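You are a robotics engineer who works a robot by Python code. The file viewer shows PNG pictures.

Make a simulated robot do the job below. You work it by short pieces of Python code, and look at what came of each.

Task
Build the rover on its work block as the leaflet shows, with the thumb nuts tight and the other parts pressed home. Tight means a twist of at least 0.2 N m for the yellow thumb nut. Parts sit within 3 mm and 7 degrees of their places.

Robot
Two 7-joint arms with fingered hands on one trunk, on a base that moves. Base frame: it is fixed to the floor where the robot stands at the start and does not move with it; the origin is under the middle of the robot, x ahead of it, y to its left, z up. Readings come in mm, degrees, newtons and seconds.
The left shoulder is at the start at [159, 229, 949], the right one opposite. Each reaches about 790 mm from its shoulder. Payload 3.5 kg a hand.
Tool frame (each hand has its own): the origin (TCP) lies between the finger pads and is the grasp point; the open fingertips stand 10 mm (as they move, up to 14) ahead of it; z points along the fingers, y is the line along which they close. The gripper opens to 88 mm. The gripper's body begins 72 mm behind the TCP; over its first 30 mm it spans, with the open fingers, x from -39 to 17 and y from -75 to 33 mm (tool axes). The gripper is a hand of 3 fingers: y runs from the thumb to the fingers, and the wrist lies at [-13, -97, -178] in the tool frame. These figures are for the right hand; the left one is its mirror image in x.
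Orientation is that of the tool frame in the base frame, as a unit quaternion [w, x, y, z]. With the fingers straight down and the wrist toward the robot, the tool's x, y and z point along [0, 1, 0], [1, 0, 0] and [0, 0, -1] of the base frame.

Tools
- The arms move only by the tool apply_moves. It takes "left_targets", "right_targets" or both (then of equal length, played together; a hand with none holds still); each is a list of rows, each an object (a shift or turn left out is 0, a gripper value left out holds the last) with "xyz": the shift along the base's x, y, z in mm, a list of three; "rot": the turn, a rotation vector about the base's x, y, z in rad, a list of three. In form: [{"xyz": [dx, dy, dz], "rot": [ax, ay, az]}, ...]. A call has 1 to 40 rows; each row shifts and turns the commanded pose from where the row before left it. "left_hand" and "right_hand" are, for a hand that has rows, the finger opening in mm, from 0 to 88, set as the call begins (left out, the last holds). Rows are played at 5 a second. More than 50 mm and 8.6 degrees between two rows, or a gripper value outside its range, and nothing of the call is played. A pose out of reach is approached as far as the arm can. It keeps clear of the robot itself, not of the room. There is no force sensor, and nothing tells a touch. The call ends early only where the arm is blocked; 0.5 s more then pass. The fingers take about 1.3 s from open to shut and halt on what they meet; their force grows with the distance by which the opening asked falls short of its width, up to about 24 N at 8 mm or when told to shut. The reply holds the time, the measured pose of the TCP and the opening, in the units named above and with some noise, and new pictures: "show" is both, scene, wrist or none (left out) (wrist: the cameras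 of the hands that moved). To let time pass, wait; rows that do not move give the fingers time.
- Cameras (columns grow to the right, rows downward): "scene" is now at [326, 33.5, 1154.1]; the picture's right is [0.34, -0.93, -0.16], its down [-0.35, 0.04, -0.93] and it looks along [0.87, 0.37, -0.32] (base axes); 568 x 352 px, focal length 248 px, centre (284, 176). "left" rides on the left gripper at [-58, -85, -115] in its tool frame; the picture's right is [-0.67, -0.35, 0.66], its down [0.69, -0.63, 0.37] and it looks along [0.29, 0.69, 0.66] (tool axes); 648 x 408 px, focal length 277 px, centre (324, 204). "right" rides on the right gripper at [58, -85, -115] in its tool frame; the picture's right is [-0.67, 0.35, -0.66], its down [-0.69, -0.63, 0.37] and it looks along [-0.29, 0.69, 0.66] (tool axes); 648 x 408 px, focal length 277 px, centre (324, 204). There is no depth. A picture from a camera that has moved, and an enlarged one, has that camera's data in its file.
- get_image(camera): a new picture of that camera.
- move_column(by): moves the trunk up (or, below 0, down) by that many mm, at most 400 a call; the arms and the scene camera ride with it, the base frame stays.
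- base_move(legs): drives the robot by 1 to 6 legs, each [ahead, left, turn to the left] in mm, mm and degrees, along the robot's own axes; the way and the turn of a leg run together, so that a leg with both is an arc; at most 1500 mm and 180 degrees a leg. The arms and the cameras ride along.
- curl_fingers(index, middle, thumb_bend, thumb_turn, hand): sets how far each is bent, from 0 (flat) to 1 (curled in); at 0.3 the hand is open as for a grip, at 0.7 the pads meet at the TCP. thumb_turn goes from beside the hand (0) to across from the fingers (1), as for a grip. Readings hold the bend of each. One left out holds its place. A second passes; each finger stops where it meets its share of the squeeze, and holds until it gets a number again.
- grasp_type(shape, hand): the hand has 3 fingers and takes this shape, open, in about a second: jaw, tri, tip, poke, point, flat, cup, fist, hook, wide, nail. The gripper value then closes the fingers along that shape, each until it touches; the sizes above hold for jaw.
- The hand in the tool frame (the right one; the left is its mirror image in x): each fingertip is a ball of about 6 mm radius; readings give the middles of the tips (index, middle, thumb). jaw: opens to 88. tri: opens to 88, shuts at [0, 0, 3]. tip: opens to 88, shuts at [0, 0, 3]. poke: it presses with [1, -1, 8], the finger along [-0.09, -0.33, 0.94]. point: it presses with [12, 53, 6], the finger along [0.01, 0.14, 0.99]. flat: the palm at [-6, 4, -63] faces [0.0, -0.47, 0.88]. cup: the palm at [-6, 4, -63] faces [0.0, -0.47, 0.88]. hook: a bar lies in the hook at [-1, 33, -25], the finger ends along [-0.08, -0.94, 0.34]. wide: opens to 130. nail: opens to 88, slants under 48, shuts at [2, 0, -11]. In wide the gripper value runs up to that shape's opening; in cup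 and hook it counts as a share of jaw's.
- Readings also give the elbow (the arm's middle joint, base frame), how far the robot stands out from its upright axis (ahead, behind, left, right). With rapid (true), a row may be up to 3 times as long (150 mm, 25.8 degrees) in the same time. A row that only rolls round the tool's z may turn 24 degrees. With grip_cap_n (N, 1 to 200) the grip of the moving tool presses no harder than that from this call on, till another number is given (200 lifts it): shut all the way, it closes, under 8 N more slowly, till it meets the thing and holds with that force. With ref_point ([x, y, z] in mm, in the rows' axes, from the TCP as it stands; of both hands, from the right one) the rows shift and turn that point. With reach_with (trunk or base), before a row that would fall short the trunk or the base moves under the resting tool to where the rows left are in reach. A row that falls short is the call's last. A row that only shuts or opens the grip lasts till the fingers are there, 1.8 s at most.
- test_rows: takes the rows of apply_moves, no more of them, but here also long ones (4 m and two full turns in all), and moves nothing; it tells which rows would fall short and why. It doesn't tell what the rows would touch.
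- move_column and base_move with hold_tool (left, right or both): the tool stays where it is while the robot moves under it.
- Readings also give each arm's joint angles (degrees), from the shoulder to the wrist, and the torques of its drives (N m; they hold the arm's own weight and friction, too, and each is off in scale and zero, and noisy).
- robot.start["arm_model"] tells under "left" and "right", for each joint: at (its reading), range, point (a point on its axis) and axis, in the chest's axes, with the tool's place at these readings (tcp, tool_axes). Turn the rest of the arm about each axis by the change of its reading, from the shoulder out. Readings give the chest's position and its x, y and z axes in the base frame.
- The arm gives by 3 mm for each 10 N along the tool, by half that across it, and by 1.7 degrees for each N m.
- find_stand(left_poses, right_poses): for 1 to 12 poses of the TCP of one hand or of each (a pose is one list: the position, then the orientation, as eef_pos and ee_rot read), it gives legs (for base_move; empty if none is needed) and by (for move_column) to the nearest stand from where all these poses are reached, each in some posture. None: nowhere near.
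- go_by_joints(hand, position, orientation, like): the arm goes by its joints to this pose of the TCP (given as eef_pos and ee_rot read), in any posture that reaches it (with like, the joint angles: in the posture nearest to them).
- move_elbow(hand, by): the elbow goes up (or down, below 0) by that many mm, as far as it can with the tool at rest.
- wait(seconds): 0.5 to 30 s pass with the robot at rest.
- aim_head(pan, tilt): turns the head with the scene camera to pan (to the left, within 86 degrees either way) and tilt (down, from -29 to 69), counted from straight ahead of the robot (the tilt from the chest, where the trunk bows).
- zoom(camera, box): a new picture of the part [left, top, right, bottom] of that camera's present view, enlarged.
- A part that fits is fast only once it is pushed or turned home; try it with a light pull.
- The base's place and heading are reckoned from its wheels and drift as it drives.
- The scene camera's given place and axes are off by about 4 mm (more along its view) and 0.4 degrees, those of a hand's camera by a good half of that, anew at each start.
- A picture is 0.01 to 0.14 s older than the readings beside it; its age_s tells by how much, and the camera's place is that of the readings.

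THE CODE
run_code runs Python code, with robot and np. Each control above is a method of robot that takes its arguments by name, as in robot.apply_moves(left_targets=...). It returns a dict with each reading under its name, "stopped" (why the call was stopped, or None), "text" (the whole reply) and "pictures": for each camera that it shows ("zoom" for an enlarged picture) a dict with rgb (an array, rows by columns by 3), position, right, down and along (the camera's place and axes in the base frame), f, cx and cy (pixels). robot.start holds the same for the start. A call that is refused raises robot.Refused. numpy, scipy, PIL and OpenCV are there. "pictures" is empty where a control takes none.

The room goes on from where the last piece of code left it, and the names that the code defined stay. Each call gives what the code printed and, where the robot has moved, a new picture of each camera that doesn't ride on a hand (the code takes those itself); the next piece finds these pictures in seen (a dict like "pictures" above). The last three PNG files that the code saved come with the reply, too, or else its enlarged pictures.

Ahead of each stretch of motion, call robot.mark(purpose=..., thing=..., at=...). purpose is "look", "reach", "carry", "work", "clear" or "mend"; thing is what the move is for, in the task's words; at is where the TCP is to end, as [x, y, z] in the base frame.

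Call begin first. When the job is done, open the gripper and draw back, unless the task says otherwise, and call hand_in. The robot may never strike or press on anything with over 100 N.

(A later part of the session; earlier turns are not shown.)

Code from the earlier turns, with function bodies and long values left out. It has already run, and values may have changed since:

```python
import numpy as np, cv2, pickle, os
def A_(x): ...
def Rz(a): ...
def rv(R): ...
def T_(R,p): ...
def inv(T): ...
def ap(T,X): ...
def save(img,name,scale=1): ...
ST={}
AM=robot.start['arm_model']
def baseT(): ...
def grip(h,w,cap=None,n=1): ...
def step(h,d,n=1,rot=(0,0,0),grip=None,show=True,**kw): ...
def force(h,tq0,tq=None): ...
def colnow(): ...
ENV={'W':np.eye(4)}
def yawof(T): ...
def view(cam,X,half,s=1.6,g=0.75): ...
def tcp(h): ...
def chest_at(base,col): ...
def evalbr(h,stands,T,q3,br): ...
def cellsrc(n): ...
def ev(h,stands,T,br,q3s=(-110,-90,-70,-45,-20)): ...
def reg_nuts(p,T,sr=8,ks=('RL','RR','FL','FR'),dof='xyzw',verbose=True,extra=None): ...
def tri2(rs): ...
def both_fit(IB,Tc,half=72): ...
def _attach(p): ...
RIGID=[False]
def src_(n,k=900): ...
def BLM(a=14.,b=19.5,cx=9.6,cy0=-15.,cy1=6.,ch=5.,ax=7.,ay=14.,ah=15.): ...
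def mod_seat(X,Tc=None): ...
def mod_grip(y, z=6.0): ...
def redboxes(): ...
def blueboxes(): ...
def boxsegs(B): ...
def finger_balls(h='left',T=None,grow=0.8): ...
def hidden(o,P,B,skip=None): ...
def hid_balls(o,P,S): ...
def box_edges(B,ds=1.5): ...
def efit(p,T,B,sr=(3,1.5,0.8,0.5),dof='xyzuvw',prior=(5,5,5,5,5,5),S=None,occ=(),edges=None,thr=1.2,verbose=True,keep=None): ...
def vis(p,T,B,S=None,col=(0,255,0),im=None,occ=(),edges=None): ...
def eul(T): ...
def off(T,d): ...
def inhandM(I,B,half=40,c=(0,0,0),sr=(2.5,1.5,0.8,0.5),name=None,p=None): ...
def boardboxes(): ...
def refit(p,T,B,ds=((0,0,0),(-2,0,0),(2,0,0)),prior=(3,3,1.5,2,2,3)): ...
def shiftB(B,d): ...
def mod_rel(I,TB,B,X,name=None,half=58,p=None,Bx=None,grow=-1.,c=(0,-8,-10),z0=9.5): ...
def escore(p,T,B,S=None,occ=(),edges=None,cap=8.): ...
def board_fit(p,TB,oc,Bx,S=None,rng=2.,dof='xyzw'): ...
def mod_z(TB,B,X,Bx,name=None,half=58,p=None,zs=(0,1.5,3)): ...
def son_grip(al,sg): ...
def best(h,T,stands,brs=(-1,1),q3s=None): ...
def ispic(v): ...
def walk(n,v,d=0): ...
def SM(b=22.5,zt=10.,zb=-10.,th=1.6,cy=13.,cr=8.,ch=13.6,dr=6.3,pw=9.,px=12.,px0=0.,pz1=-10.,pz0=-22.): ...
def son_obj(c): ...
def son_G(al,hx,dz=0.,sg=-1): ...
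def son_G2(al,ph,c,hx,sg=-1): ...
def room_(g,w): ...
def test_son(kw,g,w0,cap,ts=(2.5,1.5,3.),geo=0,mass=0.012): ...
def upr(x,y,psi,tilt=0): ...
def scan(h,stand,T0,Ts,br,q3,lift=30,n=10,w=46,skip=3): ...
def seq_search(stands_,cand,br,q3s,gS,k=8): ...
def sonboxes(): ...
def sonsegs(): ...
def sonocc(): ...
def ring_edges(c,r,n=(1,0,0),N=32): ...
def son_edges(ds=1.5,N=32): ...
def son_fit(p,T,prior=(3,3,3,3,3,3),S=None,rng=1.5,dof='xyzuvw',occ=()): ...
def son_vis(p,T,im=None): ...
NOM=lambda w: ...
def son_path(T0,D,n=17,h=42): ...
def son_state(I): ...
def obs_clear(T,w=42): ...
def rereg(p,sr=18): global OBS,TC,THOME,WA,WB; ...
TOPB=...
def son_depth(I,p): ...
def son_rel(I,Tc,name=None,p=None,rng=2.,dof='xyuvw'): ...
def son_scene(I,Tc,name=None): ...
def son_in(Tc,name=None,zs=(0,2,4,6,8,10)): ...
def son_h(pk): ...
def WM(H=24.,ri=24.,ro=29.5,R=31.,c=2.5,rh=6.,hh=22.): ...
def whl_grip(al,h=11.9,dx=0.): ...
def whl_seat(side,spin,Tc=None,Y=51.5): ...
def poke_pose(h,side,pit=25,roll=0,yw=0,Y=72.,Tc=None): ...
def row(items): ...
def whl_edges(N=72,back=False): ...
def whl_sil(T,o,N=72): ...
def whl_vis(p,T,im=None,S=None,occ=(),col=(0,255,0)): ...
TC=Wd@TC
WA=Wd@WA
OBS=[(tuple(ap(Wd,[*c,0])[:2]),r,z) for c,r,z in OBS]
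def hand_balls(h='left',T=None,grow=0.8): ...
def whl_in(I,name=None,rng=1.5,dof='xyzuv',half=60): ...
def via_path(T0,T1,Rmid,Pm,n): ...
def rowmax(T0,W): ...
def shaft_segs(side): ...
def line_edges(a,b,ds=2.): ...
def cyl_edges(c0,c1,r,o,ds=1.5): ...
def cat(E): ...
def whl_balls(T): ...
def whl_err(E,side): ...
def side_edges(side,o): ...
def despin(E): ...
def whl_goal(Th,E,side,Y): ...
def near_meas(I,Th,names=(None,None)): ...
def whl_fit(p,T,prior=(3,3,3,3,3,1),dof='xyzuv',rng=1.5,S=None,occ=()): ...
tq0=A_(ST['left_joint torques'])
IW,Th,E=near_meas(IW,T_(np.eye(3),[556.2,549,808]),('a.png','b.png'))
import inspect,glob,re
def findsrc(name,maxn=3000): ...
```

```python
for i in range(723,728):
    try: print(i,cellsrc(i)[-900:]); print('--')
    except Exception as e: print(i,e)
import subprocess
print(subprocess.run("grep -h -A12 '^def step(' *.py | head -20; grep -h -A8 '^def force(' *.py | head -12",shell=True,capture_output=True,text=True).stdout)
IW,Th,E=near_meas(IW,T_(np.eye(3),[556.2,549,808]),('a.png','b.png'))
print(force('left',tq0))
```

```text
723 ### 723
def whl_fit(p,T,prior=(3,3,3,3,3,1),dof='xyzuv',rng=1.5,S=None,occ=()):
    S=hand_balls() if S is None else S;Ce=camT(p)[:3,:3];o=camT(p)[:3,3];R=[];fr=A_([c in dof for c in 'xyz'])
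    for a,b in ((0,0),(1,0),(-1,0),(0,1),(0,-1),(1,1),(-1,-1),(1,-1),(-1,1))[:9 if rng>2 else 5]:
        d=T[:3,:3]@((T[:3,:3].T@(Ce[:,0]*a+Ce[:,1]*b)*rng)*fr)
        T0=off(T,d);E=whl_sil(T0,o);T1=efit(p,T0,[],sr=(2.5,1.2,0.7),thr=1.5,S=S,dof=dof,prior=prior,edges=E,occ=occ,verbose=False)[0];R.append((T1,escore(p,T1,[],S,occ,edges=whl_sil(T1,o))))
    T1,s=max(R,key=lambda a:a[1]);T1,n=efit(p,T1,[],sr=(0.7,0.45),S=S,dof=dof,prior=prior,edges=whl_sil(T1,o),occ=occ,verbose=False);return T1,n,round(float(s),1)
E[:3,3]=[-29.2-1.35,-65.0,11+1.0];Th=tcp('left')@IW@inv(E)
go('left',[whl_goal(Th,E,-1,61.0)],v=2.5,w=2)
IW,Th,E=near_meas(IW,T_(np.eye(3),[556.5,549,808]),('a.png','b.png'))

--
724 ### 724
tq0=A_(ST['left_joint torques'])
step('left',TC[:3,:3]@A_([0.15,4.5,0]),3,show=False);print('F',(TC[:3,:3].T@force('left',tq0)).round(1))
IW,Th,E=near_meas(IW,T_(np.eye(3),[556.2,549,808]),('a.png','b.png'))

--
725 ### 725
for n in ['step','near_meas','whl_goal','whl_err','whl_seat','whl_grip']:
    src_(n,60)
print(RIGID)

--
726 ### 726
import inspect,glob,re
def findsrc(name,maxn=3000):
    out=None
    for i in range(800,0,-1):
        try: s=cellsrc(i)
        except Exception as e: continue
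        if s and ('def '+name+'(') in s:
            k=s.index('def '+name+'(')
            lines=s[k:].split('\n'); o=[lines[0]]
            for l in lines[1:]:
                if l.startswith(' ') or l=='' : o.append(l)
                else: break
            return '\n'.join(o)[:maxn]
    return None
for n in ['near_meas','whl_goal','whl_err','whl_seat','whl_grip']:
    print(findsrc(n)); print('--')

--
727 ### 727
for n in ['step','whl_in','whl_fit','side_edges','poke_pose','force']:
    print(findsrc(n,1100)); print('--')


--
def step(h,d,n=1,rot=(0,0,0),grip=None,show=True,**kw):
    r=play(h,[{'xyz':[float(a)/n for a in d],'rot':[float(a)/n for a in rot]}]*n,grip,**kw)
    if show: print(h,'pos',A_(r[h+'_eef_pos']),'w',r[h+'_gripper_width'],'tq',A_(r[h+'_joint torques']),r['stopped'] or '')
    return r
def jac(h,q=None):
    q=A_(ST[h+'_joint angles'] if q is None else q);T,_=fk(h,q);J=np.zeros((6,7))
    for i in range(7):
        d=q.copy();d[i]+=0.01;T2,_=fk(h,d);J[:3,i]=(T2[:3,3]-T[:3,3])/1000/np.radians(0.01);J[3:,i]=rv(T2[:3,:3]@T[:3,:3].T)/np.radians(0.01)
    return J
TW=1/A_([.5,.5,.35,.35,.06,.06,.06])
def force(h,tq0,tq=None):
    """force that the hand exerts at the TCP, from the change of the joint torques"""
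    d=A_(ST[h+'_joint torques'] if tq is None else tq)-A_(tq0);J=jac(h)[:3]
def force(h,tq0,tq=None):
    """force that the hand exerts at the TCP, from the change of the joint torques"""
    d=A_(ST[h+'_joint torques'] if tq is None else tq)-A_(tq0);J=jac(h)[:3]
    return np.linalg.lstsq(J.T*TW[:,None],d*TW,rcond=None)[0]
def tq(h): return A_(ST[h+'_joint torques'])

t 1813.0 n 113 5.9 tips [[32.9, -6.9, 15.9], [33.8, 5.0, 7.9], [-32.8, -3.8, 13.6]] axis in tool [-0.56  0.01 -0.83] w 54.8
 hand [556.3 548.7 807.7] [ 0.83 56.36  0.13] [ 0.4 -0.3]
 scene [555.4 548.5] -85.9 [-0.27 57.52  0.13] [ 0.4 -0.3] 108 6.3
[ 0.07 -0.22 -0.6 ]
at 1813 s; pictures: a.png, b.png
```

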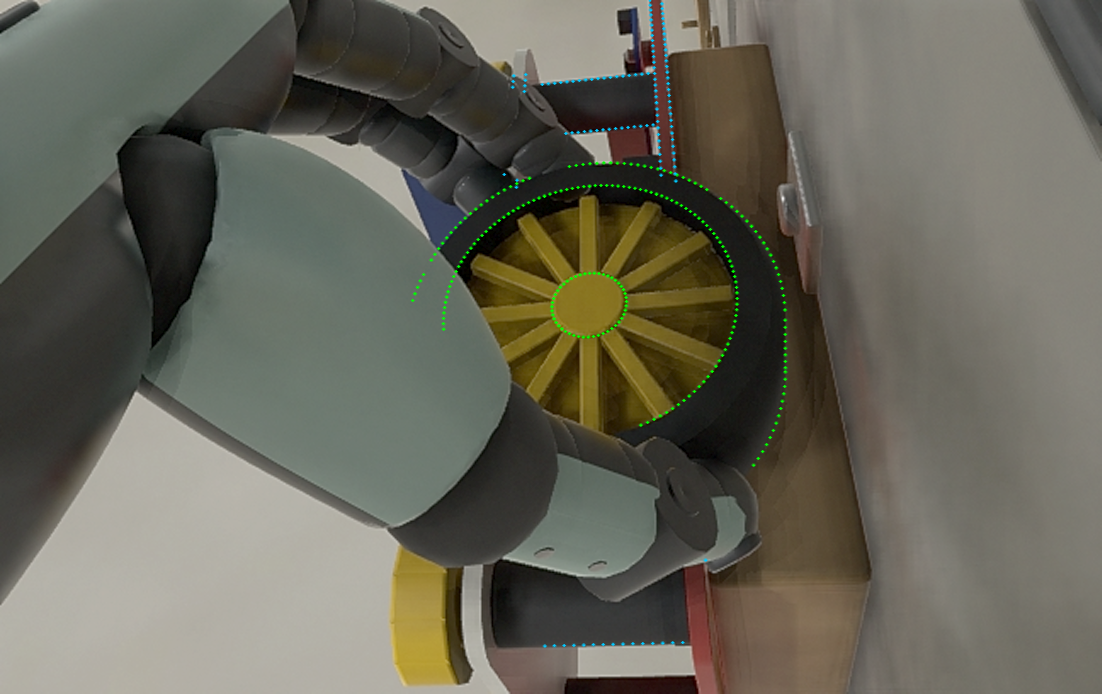

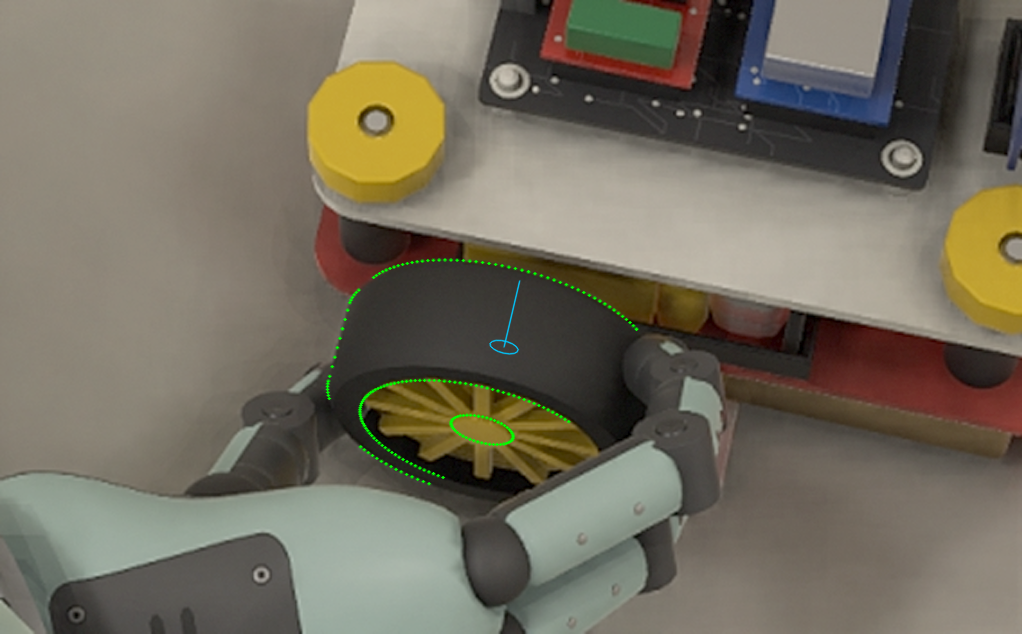

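```python
Tn=off(tcp('left'),TC[:3,:3]@A_([0,4.5,0]))
robot.mark(purpose='work',thing='wheel onto the right motor shaft',at=[float(a) for a in Tn[:3,3]])
step('left',TC[:3,:3]@A_([0.0,4.5,0]),3,show=False);print('F',(TC[:3,:3].T@force('left',tq0)).round(1))
IW,Th,E=near_meas(IW,T_(np.eye(3),[556.2,549,808]),('a.png','b.png'))
```

```text
F [ 1.   0.3 -1. ]
t 1814.0 n 114 5.9 tips [[32.8, -6.9, 15.9], [33.8, 5.1, 8.0], [-32.9, -3.8, 13.6]] axis in tool [-0.56  0.01 -0.83] w 54.8
 hand [555.2 549.4 807.4] [ 1.51 50.94  0.3 ] [ 0.4 -0.7]
 scene [555.5 548.4] -86.0 [ 0.17 52.17  0.32] [ 0.4 -0.7] 107 6.2
at 1814 s; pictures: scene, a.png, b.png
```

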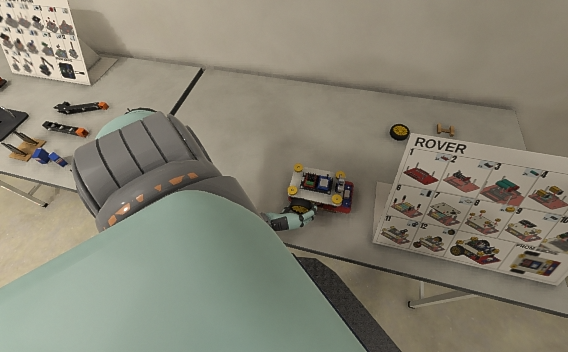

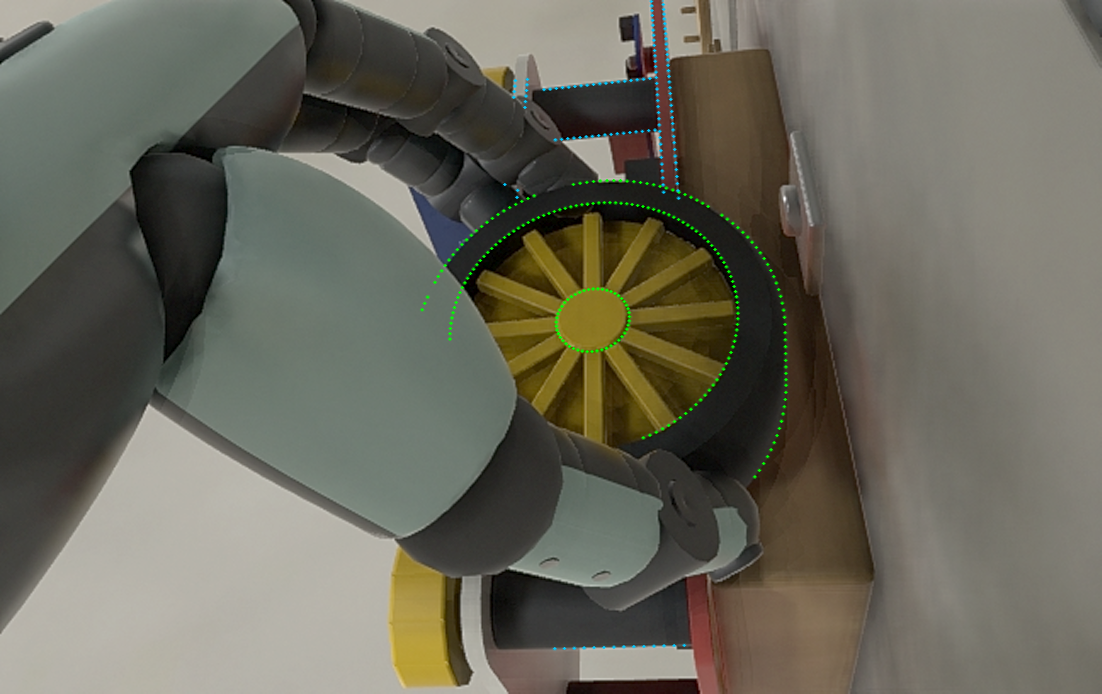

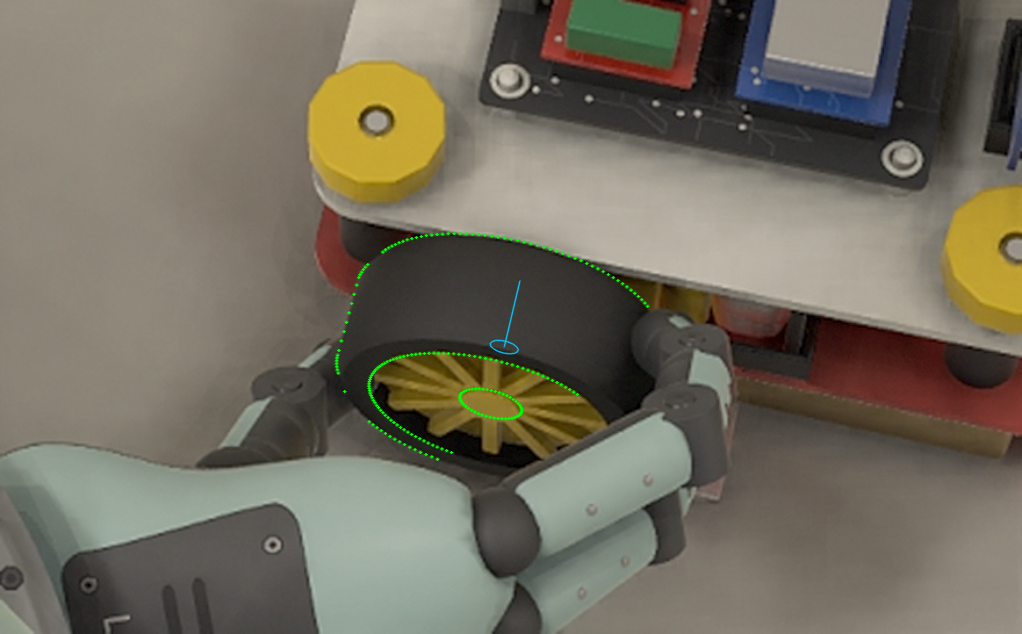

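```python
step('left',TC[:3,:3]@A_([0.0,1.5,0]),1,show=False);print('F',(TC[:3,:3].T@force('left',tq0)).round(1))
IW,Th,E=near_meas(IW,T_(np.eye(3),[556.2,549,808]),('a.png','b.png'))
```

```text
F [ 0.8  0.5 -0.9]
t 1814.4 n 111 5.8 tips [[32.8, -7.0, 15.9], [33.8, 4.9, 7.7], [-32.8, -3.9, 13.6]] axis in tool [-0.58  0.01 -0.82] w 54.8
 hand [555.4 550.  807.9] [ 2.07 49.67  0.11] [0.  0.5]
 scene [555.5 548.4] -85.9 [ 0.45 51.16  0.1 ] [0.  0.5] 103 6.3
at 1814 s; pictures: scene, a.png, b.png
```

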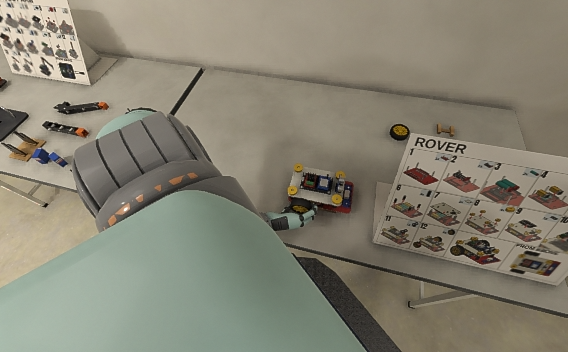

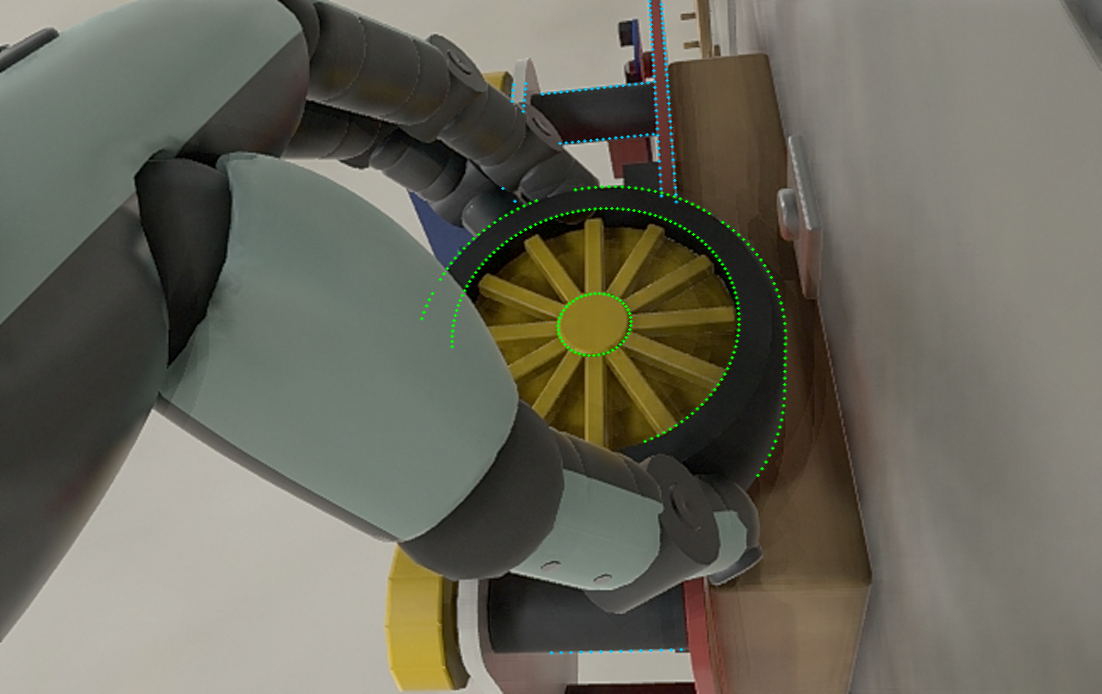

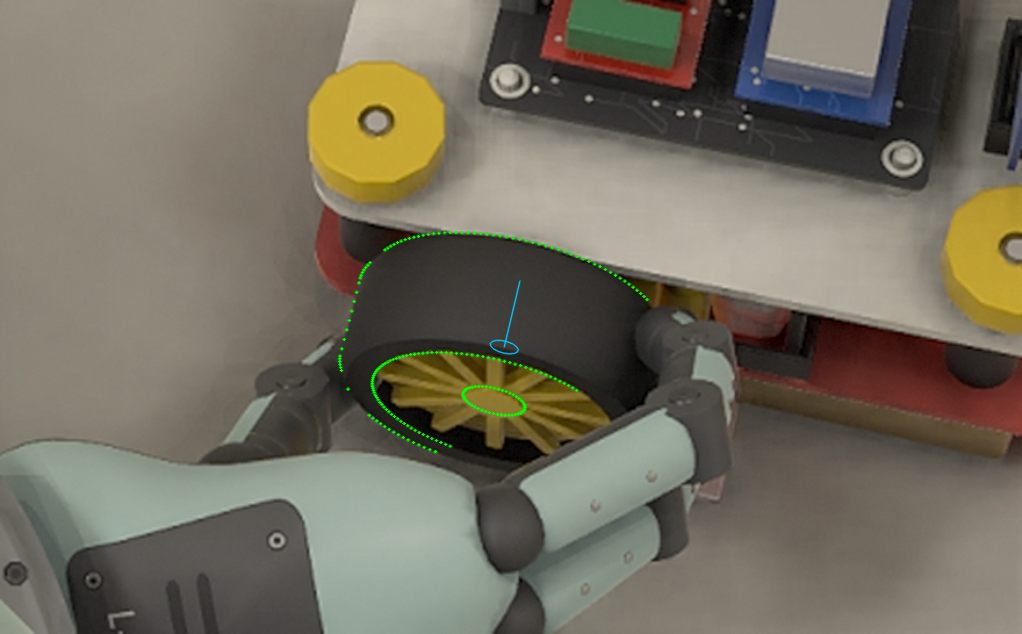

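```python
Tn=off(tcp('left'),TC[:3,:3]@A_([0,-25,0]))
robot.mark(purpose='clear',thing='wheel on the right motor shaft',at=[float(a) for a in Tn[:3,3]])
E_B=E.copy();Th_B=Th.copy()
r=grip('left',68,6);print(ST['left_gripper_width'],ST['t'])
ps=view('scene',ap(TC,[-29,-55,15]),60,s=1.8,g=0.7)
Tsc,_=reg_nuts(ps,TC,4,ks=('RR',),dof='xy',verbose=False);Tsc,nk=efit(ps,Tsc,TOPB,sr=(1.5,0.8,0.5),dof='xyw',prior=(2,2,1,1,1,0.5),verbose=False)
T2,n,s=whl_fit(ps,Tsc@despin(E),dof='xzuv',prior=(3,3,3,3,3,1),rng=1.5);E2=inv(Tsc)@T2;print(' scene',Tsc[:2,3].round(1),round(yawof(Tsc),1),*whl_err(E2,-1),n,s)
p=view('left',ap(Th,[-25,-60,20]),95,s=1.7,g=0.7);Tw=whl_fit(p,Th@E,rng=1.5,prior=(2,2,2,3,3,1))[0];print('hand',*whl_err(inv(Th)@Tw,-1))
save(whl_vis(p,Tw),'a.png');save(whl_vis(ps,T2),'b.png')
```

```text
width 68.2 tips [[-4.9, 39.9, 2.5], [8.9, 40.9, 2.7], [0.2, -40.5, 3.0]] pos [487.3, 569.3, 820.4] None
68.2 1815.6
 scene [555.4 548.5] -85.9 [ 0.1  51.07  0.1 ] [-0.8  2.4] 120 6.6
hand [ 0.1  51.11  0.36] [-0.7  2.7]
at 1816 s; pictures: scene, a.png, b.png
```

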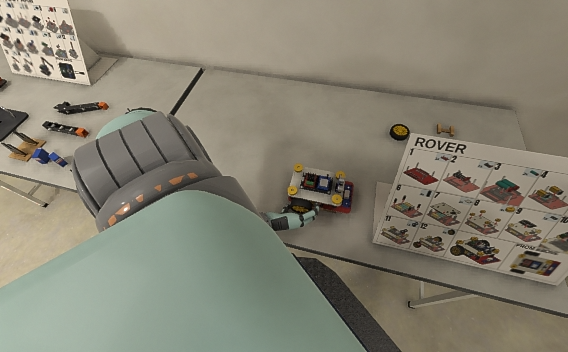

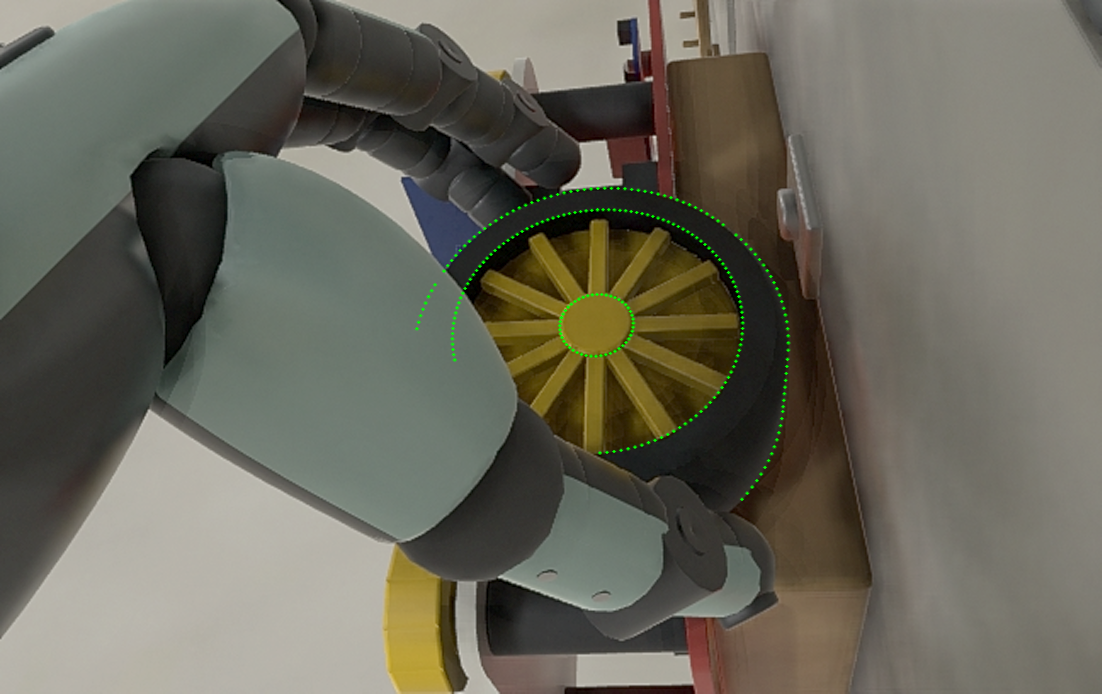

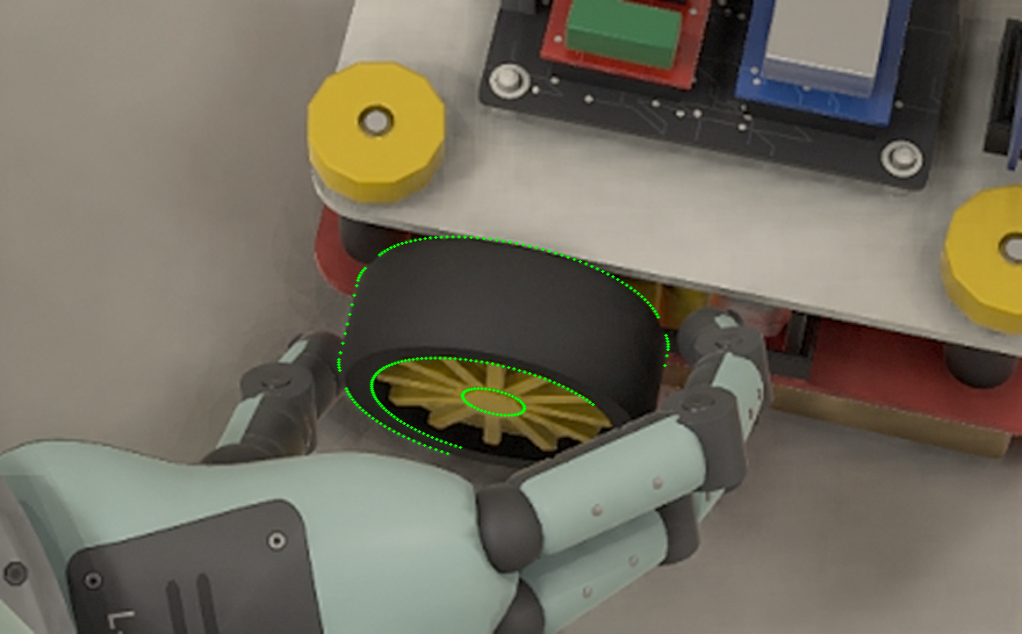

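```python
for i in (713,714,715):
    print(cellsrc(i)[:1500]); print('--')
print(cellsrc(718)[750:])
```

```text
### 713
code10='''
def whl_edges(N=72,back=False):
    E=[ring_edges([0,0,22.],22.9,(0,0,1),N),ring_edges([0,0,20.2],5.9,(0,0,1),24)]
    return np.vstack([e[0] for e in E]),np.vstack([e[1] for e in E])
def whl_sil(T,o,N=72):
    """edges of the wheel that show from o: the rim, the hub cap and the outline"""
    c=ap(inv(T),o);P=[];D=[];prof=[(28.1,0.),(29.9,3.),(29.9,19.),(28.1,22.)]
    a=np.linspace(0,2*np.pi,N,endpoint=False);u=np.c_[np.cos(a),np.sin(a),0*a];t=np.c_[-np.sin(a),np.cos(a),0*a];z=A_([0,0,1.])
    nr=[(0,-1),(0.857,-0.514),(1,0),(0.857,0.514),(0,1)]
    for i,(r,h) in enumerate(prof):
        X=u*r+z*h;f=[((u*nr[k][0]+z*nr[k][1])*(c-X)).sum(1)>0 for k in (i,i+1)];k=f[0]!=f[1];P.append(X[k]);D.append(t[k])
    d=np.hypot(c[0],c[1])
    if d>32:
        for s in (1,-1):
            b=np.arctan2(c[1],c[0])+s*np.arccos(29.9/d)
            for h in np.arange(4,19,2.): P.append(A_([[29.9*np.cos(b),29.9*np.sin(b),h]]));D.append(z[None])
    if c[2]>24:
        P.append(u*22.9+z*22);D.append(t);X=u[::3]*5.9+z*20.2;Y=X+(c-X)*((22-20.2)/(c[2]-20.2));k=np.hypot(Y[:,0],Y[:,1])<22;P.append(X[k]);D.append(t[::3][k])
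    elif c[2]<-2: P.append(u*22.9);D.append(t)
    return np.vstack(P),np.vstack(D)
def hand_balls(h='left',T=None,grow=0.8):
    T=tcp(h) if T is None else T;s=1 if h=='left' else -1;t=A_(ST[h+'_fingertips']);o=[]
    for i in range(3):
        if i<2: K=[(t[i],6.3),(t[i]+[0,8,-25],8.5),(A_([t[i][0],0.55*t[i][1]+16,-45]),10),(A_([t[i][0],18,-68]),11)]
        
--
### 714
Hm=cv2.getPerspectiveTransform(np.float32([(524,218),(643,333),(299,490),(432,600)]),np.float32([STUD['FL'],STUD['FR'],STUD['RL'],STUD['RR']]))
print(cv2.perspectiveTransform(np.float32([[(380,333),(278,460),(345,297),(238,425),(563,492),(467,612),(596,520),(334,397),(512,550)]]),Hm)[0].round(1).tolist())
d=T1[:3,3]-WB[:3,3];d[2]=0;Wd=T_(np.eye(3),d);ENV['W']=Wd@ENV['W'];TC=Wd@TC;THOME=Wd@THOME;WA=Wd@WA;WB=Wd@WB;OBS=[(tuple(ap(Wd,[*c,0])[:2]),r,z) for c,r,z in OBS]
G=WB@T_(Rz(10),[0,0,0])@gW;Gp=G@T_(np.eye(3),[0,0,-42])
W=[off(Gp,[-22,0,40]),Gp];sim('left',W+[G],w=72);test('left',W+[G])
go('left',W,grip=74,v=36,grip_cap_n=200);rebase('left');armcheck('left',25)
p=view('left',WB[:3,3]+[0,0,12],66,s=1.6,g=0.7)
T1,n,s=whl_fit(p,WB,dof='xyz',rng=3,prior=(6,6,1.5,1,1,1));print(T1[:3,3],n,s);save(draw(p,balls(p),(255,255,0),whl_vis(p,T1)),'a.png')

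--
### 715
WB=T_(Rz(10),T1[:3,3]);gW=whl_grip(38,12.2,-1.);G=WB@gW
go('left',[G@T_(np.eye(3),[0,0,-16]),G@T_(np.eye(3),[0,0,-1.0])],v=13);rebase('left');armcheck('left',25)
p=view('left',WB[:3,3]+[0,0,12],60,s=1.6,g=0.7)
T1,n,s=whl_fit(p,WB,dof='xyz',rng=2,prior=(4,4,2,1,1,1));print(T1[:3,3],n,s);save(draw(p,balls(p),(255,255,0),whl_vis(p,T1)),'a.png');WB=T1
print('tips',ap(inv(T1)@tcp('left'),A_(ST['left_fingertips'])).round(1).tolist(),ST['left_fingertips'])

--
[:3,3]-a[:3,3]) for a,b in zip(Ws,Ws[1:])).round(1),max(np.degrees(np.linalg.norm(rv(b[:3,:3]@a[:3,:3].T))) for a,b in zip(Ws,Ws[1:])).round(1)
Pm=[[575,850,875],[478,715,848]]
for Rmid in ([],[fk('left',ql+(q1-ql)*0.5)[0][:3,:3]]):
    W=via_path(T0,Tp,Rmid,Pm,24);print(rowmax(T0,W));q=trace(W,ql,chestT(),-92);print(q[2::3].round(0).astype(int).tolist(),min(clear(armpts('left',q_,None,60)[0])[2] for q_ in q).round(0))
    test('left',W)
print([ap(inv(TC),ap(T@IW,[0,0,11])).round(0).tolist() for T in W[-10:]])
at 1816 s; pictures: none, as the robot has not moved
```

```python
def gsrc(name,n=14,mx=1100):
    for f in sorted(glob.glob('lib*.py'),key=lambda s:-int(re.sub(r'\D','',s) or 1)):
        s=open(f).read()
        k=s.rfind('def '+name+'(')
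        if k>=0 and (k==0 or s[k-1]=='\n'):
            lines=s[k:].split('\n'); o=[lines[0]]
            for l in lines[1:]:
                if l.startswith(' '): o.append(l)
                else: break
            return f+': '+'\n'.join(o)[:mx]
    return findsrc(name,mx)
for n in ['go','play','rows_for','sim','test','armcheck','drive','column','go2']:
    print(gsrc(n,mx=800))
```

```text
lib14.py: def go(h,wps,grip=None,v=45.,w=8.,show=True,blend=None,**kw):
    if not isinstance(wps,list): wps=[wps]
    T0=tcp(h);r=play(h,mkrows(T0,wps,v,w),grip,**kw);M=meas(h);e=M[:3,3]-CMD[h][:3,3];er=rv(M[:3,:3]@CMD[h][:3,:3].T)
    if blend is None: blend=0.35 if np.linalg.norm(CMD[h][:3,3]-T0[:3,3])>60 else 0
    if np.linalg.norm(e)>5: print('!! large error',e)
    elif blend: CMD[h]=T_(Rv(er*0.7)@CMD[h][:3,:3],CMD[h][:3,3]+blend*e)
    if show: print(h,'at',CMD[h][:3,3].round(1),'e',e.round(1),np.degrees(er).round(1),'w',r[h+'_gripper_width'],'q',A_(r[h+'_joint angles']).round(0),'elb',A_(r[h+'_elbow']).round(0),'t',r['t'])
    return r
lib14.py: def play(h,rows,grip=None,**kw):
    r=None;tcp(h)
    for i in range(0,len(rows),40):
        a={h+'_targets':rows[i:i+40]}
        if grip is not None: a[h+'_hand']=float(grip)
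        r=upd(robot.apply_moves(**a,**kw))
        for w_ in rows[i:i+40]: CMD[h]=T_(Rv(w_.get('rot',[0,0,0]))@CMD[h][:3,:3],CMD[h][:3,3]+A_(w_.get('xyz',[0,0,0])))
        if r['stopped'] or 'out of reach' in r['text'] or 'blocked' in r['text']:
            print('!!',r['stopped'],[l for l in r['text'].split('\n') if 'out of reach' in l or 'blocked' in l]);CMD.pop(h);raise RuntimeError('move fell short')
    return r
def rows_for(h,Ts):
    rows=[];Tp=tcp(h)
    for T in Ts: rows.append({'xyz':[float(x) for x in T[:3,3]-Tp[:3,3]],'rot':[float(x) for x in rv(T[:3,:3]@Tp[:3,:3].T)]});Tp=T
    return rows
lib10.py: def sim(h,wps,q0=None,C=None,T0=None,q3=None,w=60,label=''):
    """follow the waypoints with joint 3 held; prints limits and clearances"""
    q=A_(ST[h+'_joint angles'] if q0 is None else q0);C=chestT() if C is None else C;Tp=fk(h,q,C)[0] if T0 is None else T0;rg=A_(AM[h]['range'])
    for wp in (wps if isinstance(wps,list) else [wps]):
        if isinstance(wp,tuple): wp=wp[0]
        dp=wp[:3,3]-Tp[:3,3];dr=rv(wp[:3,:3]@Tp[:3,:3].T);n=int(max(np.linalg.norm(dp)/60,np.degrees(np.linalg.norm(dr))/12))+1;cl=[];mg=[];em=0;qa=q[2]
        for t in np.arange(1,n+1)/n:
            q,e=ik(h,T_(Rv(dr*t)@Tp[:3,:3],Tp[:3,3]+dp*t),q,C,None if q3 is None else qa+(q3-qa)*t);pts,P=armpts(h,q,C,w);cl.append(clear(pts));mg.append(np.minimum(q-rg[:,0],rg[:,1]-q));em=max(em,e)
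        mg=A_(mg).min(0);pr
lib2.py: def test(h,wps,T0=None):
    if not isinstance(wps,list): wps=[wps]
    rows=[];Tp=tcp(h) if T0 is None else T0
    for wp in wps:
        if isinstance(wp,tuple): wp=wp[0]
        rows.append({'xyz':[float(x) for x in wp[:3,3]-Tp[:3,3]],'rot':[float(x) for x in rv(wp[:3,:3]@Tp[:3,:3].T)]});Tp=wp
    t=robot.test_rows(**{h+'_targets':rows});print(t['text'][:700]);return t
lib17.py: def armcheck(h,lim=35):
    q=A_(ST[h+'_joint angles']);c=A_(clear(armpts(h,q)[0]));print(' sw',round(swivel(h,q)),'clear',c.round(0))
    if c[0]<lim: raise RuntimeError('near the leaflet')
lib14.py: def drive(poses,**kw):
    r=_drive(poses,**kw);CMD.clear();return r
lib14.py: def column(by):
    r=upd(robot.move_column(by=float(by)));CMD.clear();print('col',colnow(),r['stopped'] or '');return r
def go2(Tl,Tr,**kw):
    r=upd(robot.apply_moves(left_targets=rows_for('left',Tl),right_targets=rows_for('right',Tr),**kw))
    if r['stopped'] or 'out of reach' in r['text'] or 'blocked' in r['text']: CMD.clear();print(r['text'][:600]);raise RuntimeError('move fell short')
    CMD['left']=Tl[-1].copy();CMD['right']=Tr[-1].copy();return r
at 1816 s; pictures: none, as the robot has not moved
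```

```python
for n in ['evalbr','ev','clear','simdrive','cur_stand','trace','jpath','chest_at','rereg']:
    print(gsrc(n,mx=620))
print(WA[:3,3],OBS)
ps=view('scene',WA[:3,3]+[0,0,10],130,g=0.85);save(ps,'a.png')
```

```text
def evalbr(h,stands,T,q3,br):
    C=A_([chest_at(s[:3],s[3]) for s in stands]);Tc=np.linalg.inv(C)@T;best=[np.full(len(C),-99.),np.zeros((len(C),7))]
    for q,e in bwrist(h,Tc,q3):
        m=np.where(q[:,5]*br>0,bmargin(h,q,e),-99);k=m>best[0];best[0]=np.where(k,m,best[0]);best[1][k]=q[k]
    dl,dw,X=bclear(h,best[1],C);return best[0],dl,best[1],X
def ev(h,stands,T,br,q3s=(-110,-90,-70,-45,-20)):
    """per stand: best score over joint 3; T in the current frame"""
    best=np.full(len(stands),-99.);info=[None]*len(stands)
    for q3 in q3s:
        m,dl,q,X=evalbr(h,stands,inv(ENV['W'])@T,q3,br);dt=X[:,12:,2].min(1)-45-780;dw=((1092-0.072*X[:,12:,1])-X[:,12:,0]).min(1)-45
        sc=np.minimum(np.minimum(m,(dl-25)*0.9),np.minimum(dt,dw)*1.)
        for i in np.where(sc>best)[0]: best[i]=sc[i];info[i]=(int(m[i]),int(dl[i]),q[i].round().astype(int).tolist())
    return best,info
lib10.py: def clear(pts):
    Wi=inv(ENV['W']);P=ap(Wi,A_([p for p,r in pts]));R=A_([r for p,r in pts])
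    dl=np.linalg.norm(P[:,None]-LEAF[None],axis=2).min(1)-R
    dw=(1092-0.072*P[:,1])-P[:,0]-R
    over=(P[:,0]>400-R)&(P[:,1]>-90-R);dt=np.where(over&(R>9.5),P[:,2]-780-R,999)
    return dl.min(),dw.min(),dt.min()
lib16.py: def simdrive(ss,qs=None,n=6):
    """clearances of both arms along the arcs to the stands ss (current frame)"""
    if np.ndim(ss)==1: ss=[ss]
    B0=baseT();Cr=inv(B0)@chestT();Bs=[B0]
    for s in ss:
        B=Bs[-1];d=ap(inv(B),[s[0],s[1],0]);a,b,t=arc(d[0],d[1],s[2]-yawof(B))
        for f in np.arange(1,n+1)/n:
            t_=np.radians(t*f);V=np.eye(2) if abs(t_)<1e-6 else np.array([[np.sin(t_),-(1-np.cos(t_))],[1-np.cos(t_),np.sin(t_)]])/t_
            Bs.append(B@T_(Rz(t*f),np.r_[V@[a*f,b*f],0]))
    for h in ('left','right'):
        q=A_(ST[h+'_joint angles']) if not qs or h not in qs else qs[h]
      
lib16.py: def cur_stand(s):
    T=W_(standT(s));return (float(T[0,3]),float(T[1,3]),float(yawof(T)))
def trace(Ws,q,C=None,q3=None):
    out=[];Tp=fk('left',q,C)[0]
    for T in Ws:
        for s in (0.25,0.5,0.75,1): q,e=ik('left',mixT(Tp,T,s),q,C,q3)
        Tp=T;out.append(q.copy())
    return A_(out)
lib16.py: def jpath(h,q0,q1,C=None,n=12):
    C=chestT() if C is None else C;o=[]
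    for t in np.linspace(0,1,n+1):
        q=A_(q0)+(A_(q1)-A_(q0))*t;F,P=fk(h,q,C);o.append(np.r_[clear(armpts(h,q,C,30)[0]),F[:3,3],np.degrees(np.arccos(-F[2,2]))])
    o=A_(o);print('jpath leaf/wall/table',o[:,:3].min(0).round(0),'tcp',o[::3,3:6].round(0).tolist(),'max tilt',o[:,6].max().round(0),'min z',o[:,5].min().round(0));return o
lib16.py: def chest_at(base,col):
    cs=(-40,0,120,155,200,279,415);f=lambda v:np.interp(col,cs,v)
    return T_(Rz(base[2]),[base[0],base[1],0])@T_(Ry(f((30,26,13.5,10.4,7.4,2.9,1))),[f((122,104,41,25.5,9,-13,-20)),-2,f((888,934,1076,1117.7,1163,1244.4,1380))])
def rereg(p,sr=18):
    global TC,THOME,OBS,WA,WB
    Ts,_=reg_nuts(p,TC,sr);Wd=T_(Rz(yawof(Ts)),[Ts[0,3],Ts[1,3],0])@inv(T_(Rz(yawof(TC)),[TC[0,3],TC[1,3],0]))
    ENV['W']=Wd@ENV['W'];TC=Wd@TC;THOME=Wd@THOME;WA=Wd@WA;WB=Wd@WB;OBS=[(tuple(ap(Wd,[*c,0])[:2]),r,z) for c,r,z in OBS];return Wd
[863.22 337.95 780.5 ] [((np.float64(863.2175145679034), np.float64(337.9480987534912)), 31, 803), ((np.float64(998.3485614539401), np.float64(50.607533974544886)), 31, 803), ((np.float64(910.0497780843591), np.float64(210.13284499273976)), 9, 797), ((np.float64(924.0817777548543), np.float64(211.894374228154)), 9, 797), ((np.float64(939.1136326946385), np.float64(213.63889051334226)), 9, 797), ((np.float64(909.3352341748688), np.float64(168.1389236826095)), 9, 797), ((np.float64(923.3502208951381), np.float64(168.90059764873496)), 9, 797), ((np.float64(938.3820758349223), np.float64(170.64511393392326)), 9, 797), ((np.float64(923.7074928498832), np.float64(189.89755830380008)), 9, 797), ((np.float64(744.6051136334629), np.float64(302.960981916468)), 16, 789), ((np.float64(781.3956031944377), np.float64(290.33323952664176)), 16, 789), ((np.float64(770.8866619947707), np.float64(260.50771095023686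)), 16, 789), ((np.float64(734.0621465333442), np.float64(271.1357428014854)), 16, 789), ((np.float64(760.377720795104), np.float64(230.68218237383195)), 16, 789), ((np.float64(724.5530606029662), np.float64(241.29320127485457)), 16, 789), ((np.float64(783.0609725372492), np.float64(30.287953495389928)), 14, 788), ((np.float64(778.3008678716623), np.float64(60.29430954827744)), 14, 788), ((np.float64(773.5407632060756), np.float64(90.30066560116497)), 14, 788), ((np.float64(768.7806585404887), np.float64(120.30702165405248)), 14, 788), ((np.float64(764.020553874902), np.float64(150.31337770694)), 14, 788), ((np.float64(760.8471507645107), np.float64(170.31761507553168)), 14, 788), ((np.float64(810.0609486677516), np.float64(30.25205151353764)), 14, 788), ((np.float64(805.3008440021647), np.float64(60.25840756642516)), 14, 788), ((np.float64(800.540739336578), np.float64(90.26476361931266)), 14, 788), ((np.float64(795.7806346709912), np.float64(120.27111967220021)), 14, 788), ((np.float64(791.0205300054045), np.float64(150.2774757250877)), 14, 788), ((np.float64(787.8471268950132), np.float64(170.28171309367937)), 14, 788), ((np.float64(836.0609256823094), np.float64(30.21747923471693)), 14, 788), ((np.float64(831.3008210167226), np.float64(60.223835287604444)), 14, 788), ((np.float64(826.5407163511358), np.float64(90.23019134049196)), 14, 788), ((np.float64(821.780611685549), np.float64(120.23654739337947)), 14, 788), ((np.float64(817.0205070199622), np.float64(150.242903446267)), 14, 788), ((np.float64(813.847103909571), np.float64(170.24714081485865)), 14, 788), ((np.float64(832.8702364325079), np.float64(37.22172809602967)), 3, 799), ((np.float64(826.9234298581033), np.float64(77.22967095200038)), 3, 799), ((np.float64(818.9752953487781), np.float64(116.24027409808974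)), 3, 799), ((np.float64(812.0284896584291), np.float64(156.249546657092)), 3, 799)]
at 1816 s; pictures: a.png
```

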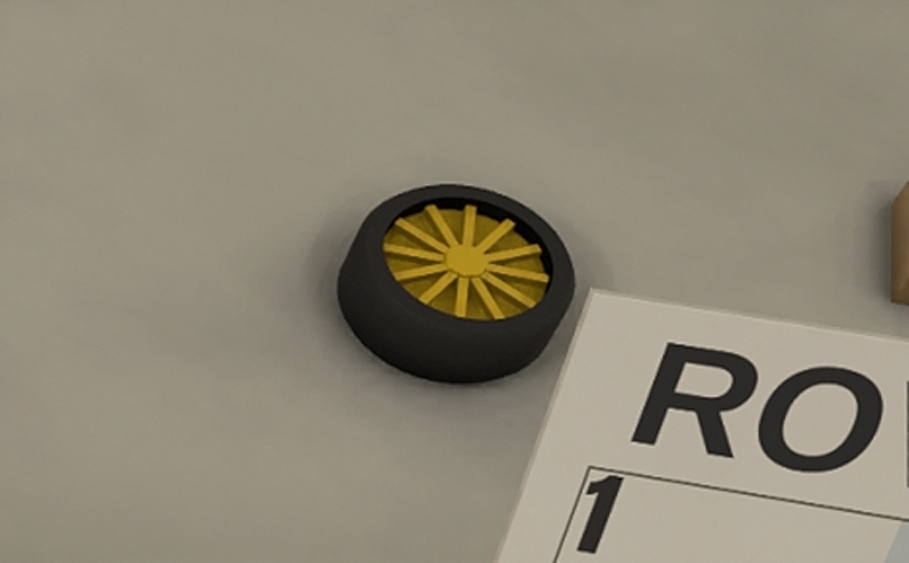

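```python
RIGID[0]=False
ps=view('scene',WA[:3,3]+[0,0,10],60,s=1.6,g=0.75)
T1,n,s=whl_fit(ps,T_(np.eye(3),WA[:3,3]),dof='xy',rng=3,prior=(6,6,1.5,1,1,1));print(T1[:3,3],n,s);WA=T1.copy();save(whl_vis(ps,T1),'a.png')
print(yawof(ENV['W']),ENV['W'][:3,3],baseT()[:2,3],yawof(baseT()),colnow())
Bw=inv(ENV['W'])@baseT();print('base in first frame',Bw[:2,3],yawof(Bw))
stands=[(x,y,h,c) for x in (100,120,138) for y in (440,470,500,530,560,590) for h in (-50,-42,-35,-28,-20) for c in (200,238,272,310)]
stands.append((Bw[0,3],Bw[1,3],yawof(Bw),272));stands.append((Bw[0,3],Bw[1,3],yawof(Bw),238))
pk=[ev('left',stands,WA@T_(Rz(yw),[0,0,0])@whl_grip(-38,12.2),1) for yw in (-70,-85,-100,-115)]
pl=ev('left',stands,whl_seat(1,0)@whl_grip(-38),1)
pr=[ev('right',stands,poke_pose('right',-1,pit=pt,roll=ro),-1,q3s=(-90,-70,-45,-20,0,20,45)) for pt,ro in ((25,35),(25,55),(35,45),(15,45))]
PK=np.max([a[0] for a in pk],0);PR=np.max([a[0] for a in pr],0)
sc=np.minimum(np.minimum(PK,pl[0]),PR)
for i in list(np.argsort(-sc)[:10])+[len(stands)-2,len(stands)-1]:
    k=np.argmax([a[0][i] for a in pk]);j=np.argmax([a[0][i] for a in pr]);print(np.round(stands[i]),'pick',k,pk[k][1][i],'place',pl[1][i][0],'right',j,pr[j][1][i])
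```

```text
[861.45 338.29 780.5 ] 176 7.6
0.07965051339392236 [-9.64  6.86 -0.5 ] [133.4 493. ] -34.39999999999999 270.0
base in first frame [143.71 485.94] -34.47965051339391
[138 590 -42 200] pick 2 (38, 132, [72, 41, -90, 40, -55, 13, 93]) place 66 right 1 (38, 64, [64, 15, -90, 99, 65, -23, -108])
[138 530 -35 200] pick 2 (39, 128, [72, 39, -90, 42, -48, 15, 81]) place 70 right 1 (34, 64, [61, 12, -90, 100, 40, -28, -80])
[138 500 -28 200] pick 1 (33, 99, [68, 29, -70, 40, -121, 22, 138]) place 63 right 1 (35, 64, [60, 12, -90, 102, 28, -34, -63])
[138 560 -42 200] pick 2 (47, 135, [70, 48, -90, 49, -62, 10, 101]) place 65 right 1 (33, 64, [63, 11, -90, 97, 58, -25, -101])
[120 530 -35 200] pick 1 (32, 99, [67, 34, -70, 38, -119, 21, 140]) place 64 right 1 (33, 64, [64, 10, -90, 96, 44, -26, -83])
[120 560 -42 200] pick 2 (37, 126, [70, 44, -90, 40, -41, 15, 77]) place 70 right 1 (31, 64, [65, 9, -90, 93, 65, -23, -106])
[138 590 -50 200] pick 2 (47, 148, [48, 50, -45, 56, -117, 28, 117]) place 61 right 1 (30, 64, [66, 8, -90, 92, 84, -25, -127])
[138 440 -20 200] pick 1 (33, 84, [76, 26, -90, 36, -81, 14, 117]) place 51 right 1 (30, 64, [59, 7, -90, 100, 19, -42, -49])
[138 470 -28 200] pick 2 (38, 117, [73, 37, -90, 41, -40, 19, 68]) place 63 right 1 (29, 64, [60, 7, -90, 99, 27, -36, -62])
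[138 500 -35 200] pick 2 (47, 129, [71, 46, -90, 50, -49, 13, 83]) place 70 right 1 (29, 64, [61, 6, -90, 97, 38, -31, -77])
[144. 486. -34. 272.] pick 0 (8, 32, [59, 15, -45, 10, -149, 14, 152]) place 46 right 1 (24, 64, [46, 1, -90, 80, 48, -21, -104])
[144. 486. -34. 238.] pick 2 (34, 112, [65, 37, -90, 36, -24, 17, 54]) place 60 right 1 (26, 64, [52, 3, -90, 89, 39, -27, -88])
at 1816 s; pictures: a.png
```

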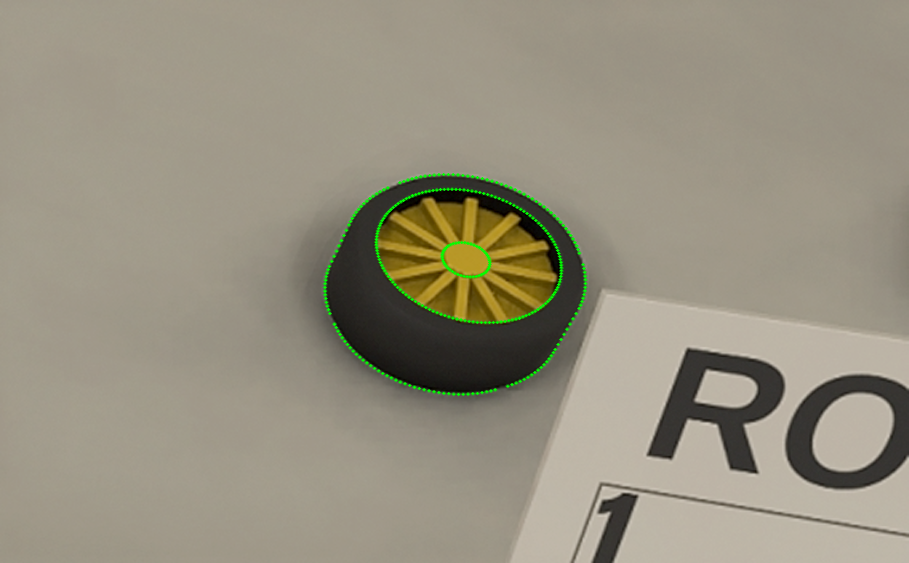

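```python
T0=tcp('left');ql=A_(ST['left_joint angles']);qr=A_(ST['right_joint angles']);print(T0.round(2),ql,qr,tcp('right')[:3,3])
b=(baseT()[0,3],baseT()[1,3],yawof(baseT()))
print(AM['left']['range'])
for col in (238,220):
  Cn=chest_at(b,col)
  for yw in (-70,-85,-100,-115):
    G=WA@T_(Rz(yw),[0,0,0])@whl_grip(-38,12.2);o=[]
    for q3 in (-90,-70):
        m,dl,q,X=evalbr('left',[(Bw[0,3],Bw[1,3],yawof(Bw),col)],inv(ENV['W'])@G,q3,1);o.append((int(m[0]),int(dl[0]),q[0].round().astype(int).tolist()))
    print(col,yw,o,'ang',np.degrees(np.linalg.norm(rv(G[:3,:3]@T0[:3,:3].T))).round(0))
print(G.round(2));Tp=whl_seat(1,0)@whl_grip(-38);print(Tp.round(2))
print(gsrc('armpts',mx=900));print(gsrc('ik',mx=900))
```

```text
[[  0.55   0.06   0.84 488.86]
 [  0.34  -0.93  -0.16 568.89]
 [  0.76   0.37  -0.53 818.93]
 [  0.     0.     0.     1.  ]] [   2.1   63.9  -83.2  118.7   72.3   83.8 -132. ] [ 57.2  65.9 -28.5 129.5  62.  -87.8  84.2] [ 452.53   48.32 1230.7 ]
[[-66.0, 170.0], [-23.0, 147.0], [-147.0, 147.0], [2.0, 144.0], [-164.0, 164.0], [-164.0, 164.0], [-172.0, 172.0]]
238 -70 [(5, 68, [67, 35, -90, 45, -159, 27, -157]), (-2, 71, [60, 33, -70, 45, -163, 31, -175])] ang 31.0
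238 -85 [(-2, 94, [66, 38, -90, 45, -132, 10, 175]), (21, 98, [59, 37, -70, 45, -129, 17, 151])] ang 28.0
238 -100 [(34, 112, [65, 37, -90, 36, -24, 17, 54]), (33, 116, [60, 36, -70, 36, -60, 22, 70])] ang 32.0
238 -115 [(-99, 292, [0, 0, 0, 0, 0, 0, 0]), (-99, 292, [0, 0, 0, 0, 0, 0, 0])] ang 42.0
220 -70 [(3, 74, [69, 39, -90, 53, -161, 31, -157]), (-2, 78, [61, 38, -70, 53, -164, 36, -174])] ang 31.0
220 -85 [(-4, 101, [68, 43, -90, 53, -142, 14, -176]), (13, 105, [60, 41, -70, 53, -137, 21, 159])] ang 28.0
220 -100 [(44, 123, [68, 43, -90, 46, -36, 13, 69]), (43, 128, [60, 42, -70, 46, -73, 20, 86])] ang 32.0
220 -115 [(25, 125, [68, 37, -90, 28, -22, 40, 31]), (25, 128, [63, 36, -70, 28, -47, 42, 38])] ang 42.0
[[  0.71  -0.42   0.56 858.92]
 [ -0.33  -0.91  -0.26 339.47]
 [  0.62   0.    -0.79 794.33]
 [  0.     0.     0.     1.  ]]
[[  0.61   0.07  -0.79 617.74]
 [  0.05  -1.    -0.06 582.43]
 [ -0.79   0.    -0.62 823.48]
 [  0.     0.     0.     1.  ]]
lib10.py: def armpts(h,q,C=None,w=60):
    F,P=fk(h,q,C);out=handpts(h,F,w);W=out[0][0]
    for t in np.linspace(0,1,7): out+=[(P[1]+(P[3]-P[1])*t,60),(P[3]+(W-P[3])*t,56-12*t)]
    return out,P
lib10.py: def ik(h,T,q0,C=None,q3=None):
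    C=chestT() if C is None else C;q0=A_(q0).copy();fr=[0,1,3,4,5,6]
    if q3 is not None: q0[2]=q3
    q=q0.copy()
    for it in range(40):
        F,P=fk(h,q,C);e=np.r_[T[:3,3]-F[:3,3],200*rv(T[:3,:3]@F[:3,:3].T)]
        if np.linalg.norm(e)<0.2: break
        J=np.zeros((6,6))
        for c,i in enumerate(fr):
            d=q.copy();d[i]+=0.05;F2,_=fk(h,d,C);J[:,c]=np.r_[F2[:3,3]-F[:3,3],200*rv(F2[:3,:3]@F[:3,:3].T)]/0.05
        dq=np.linalg.solve(J.T@J+0.02*np.eye(6),J.T@e);q[fr]+=dq*min(1,15/np.abs(dq).max())
    return q,np.linalg.norm(e)
at 1816 s; pictures: none, as the robot has not moved
```

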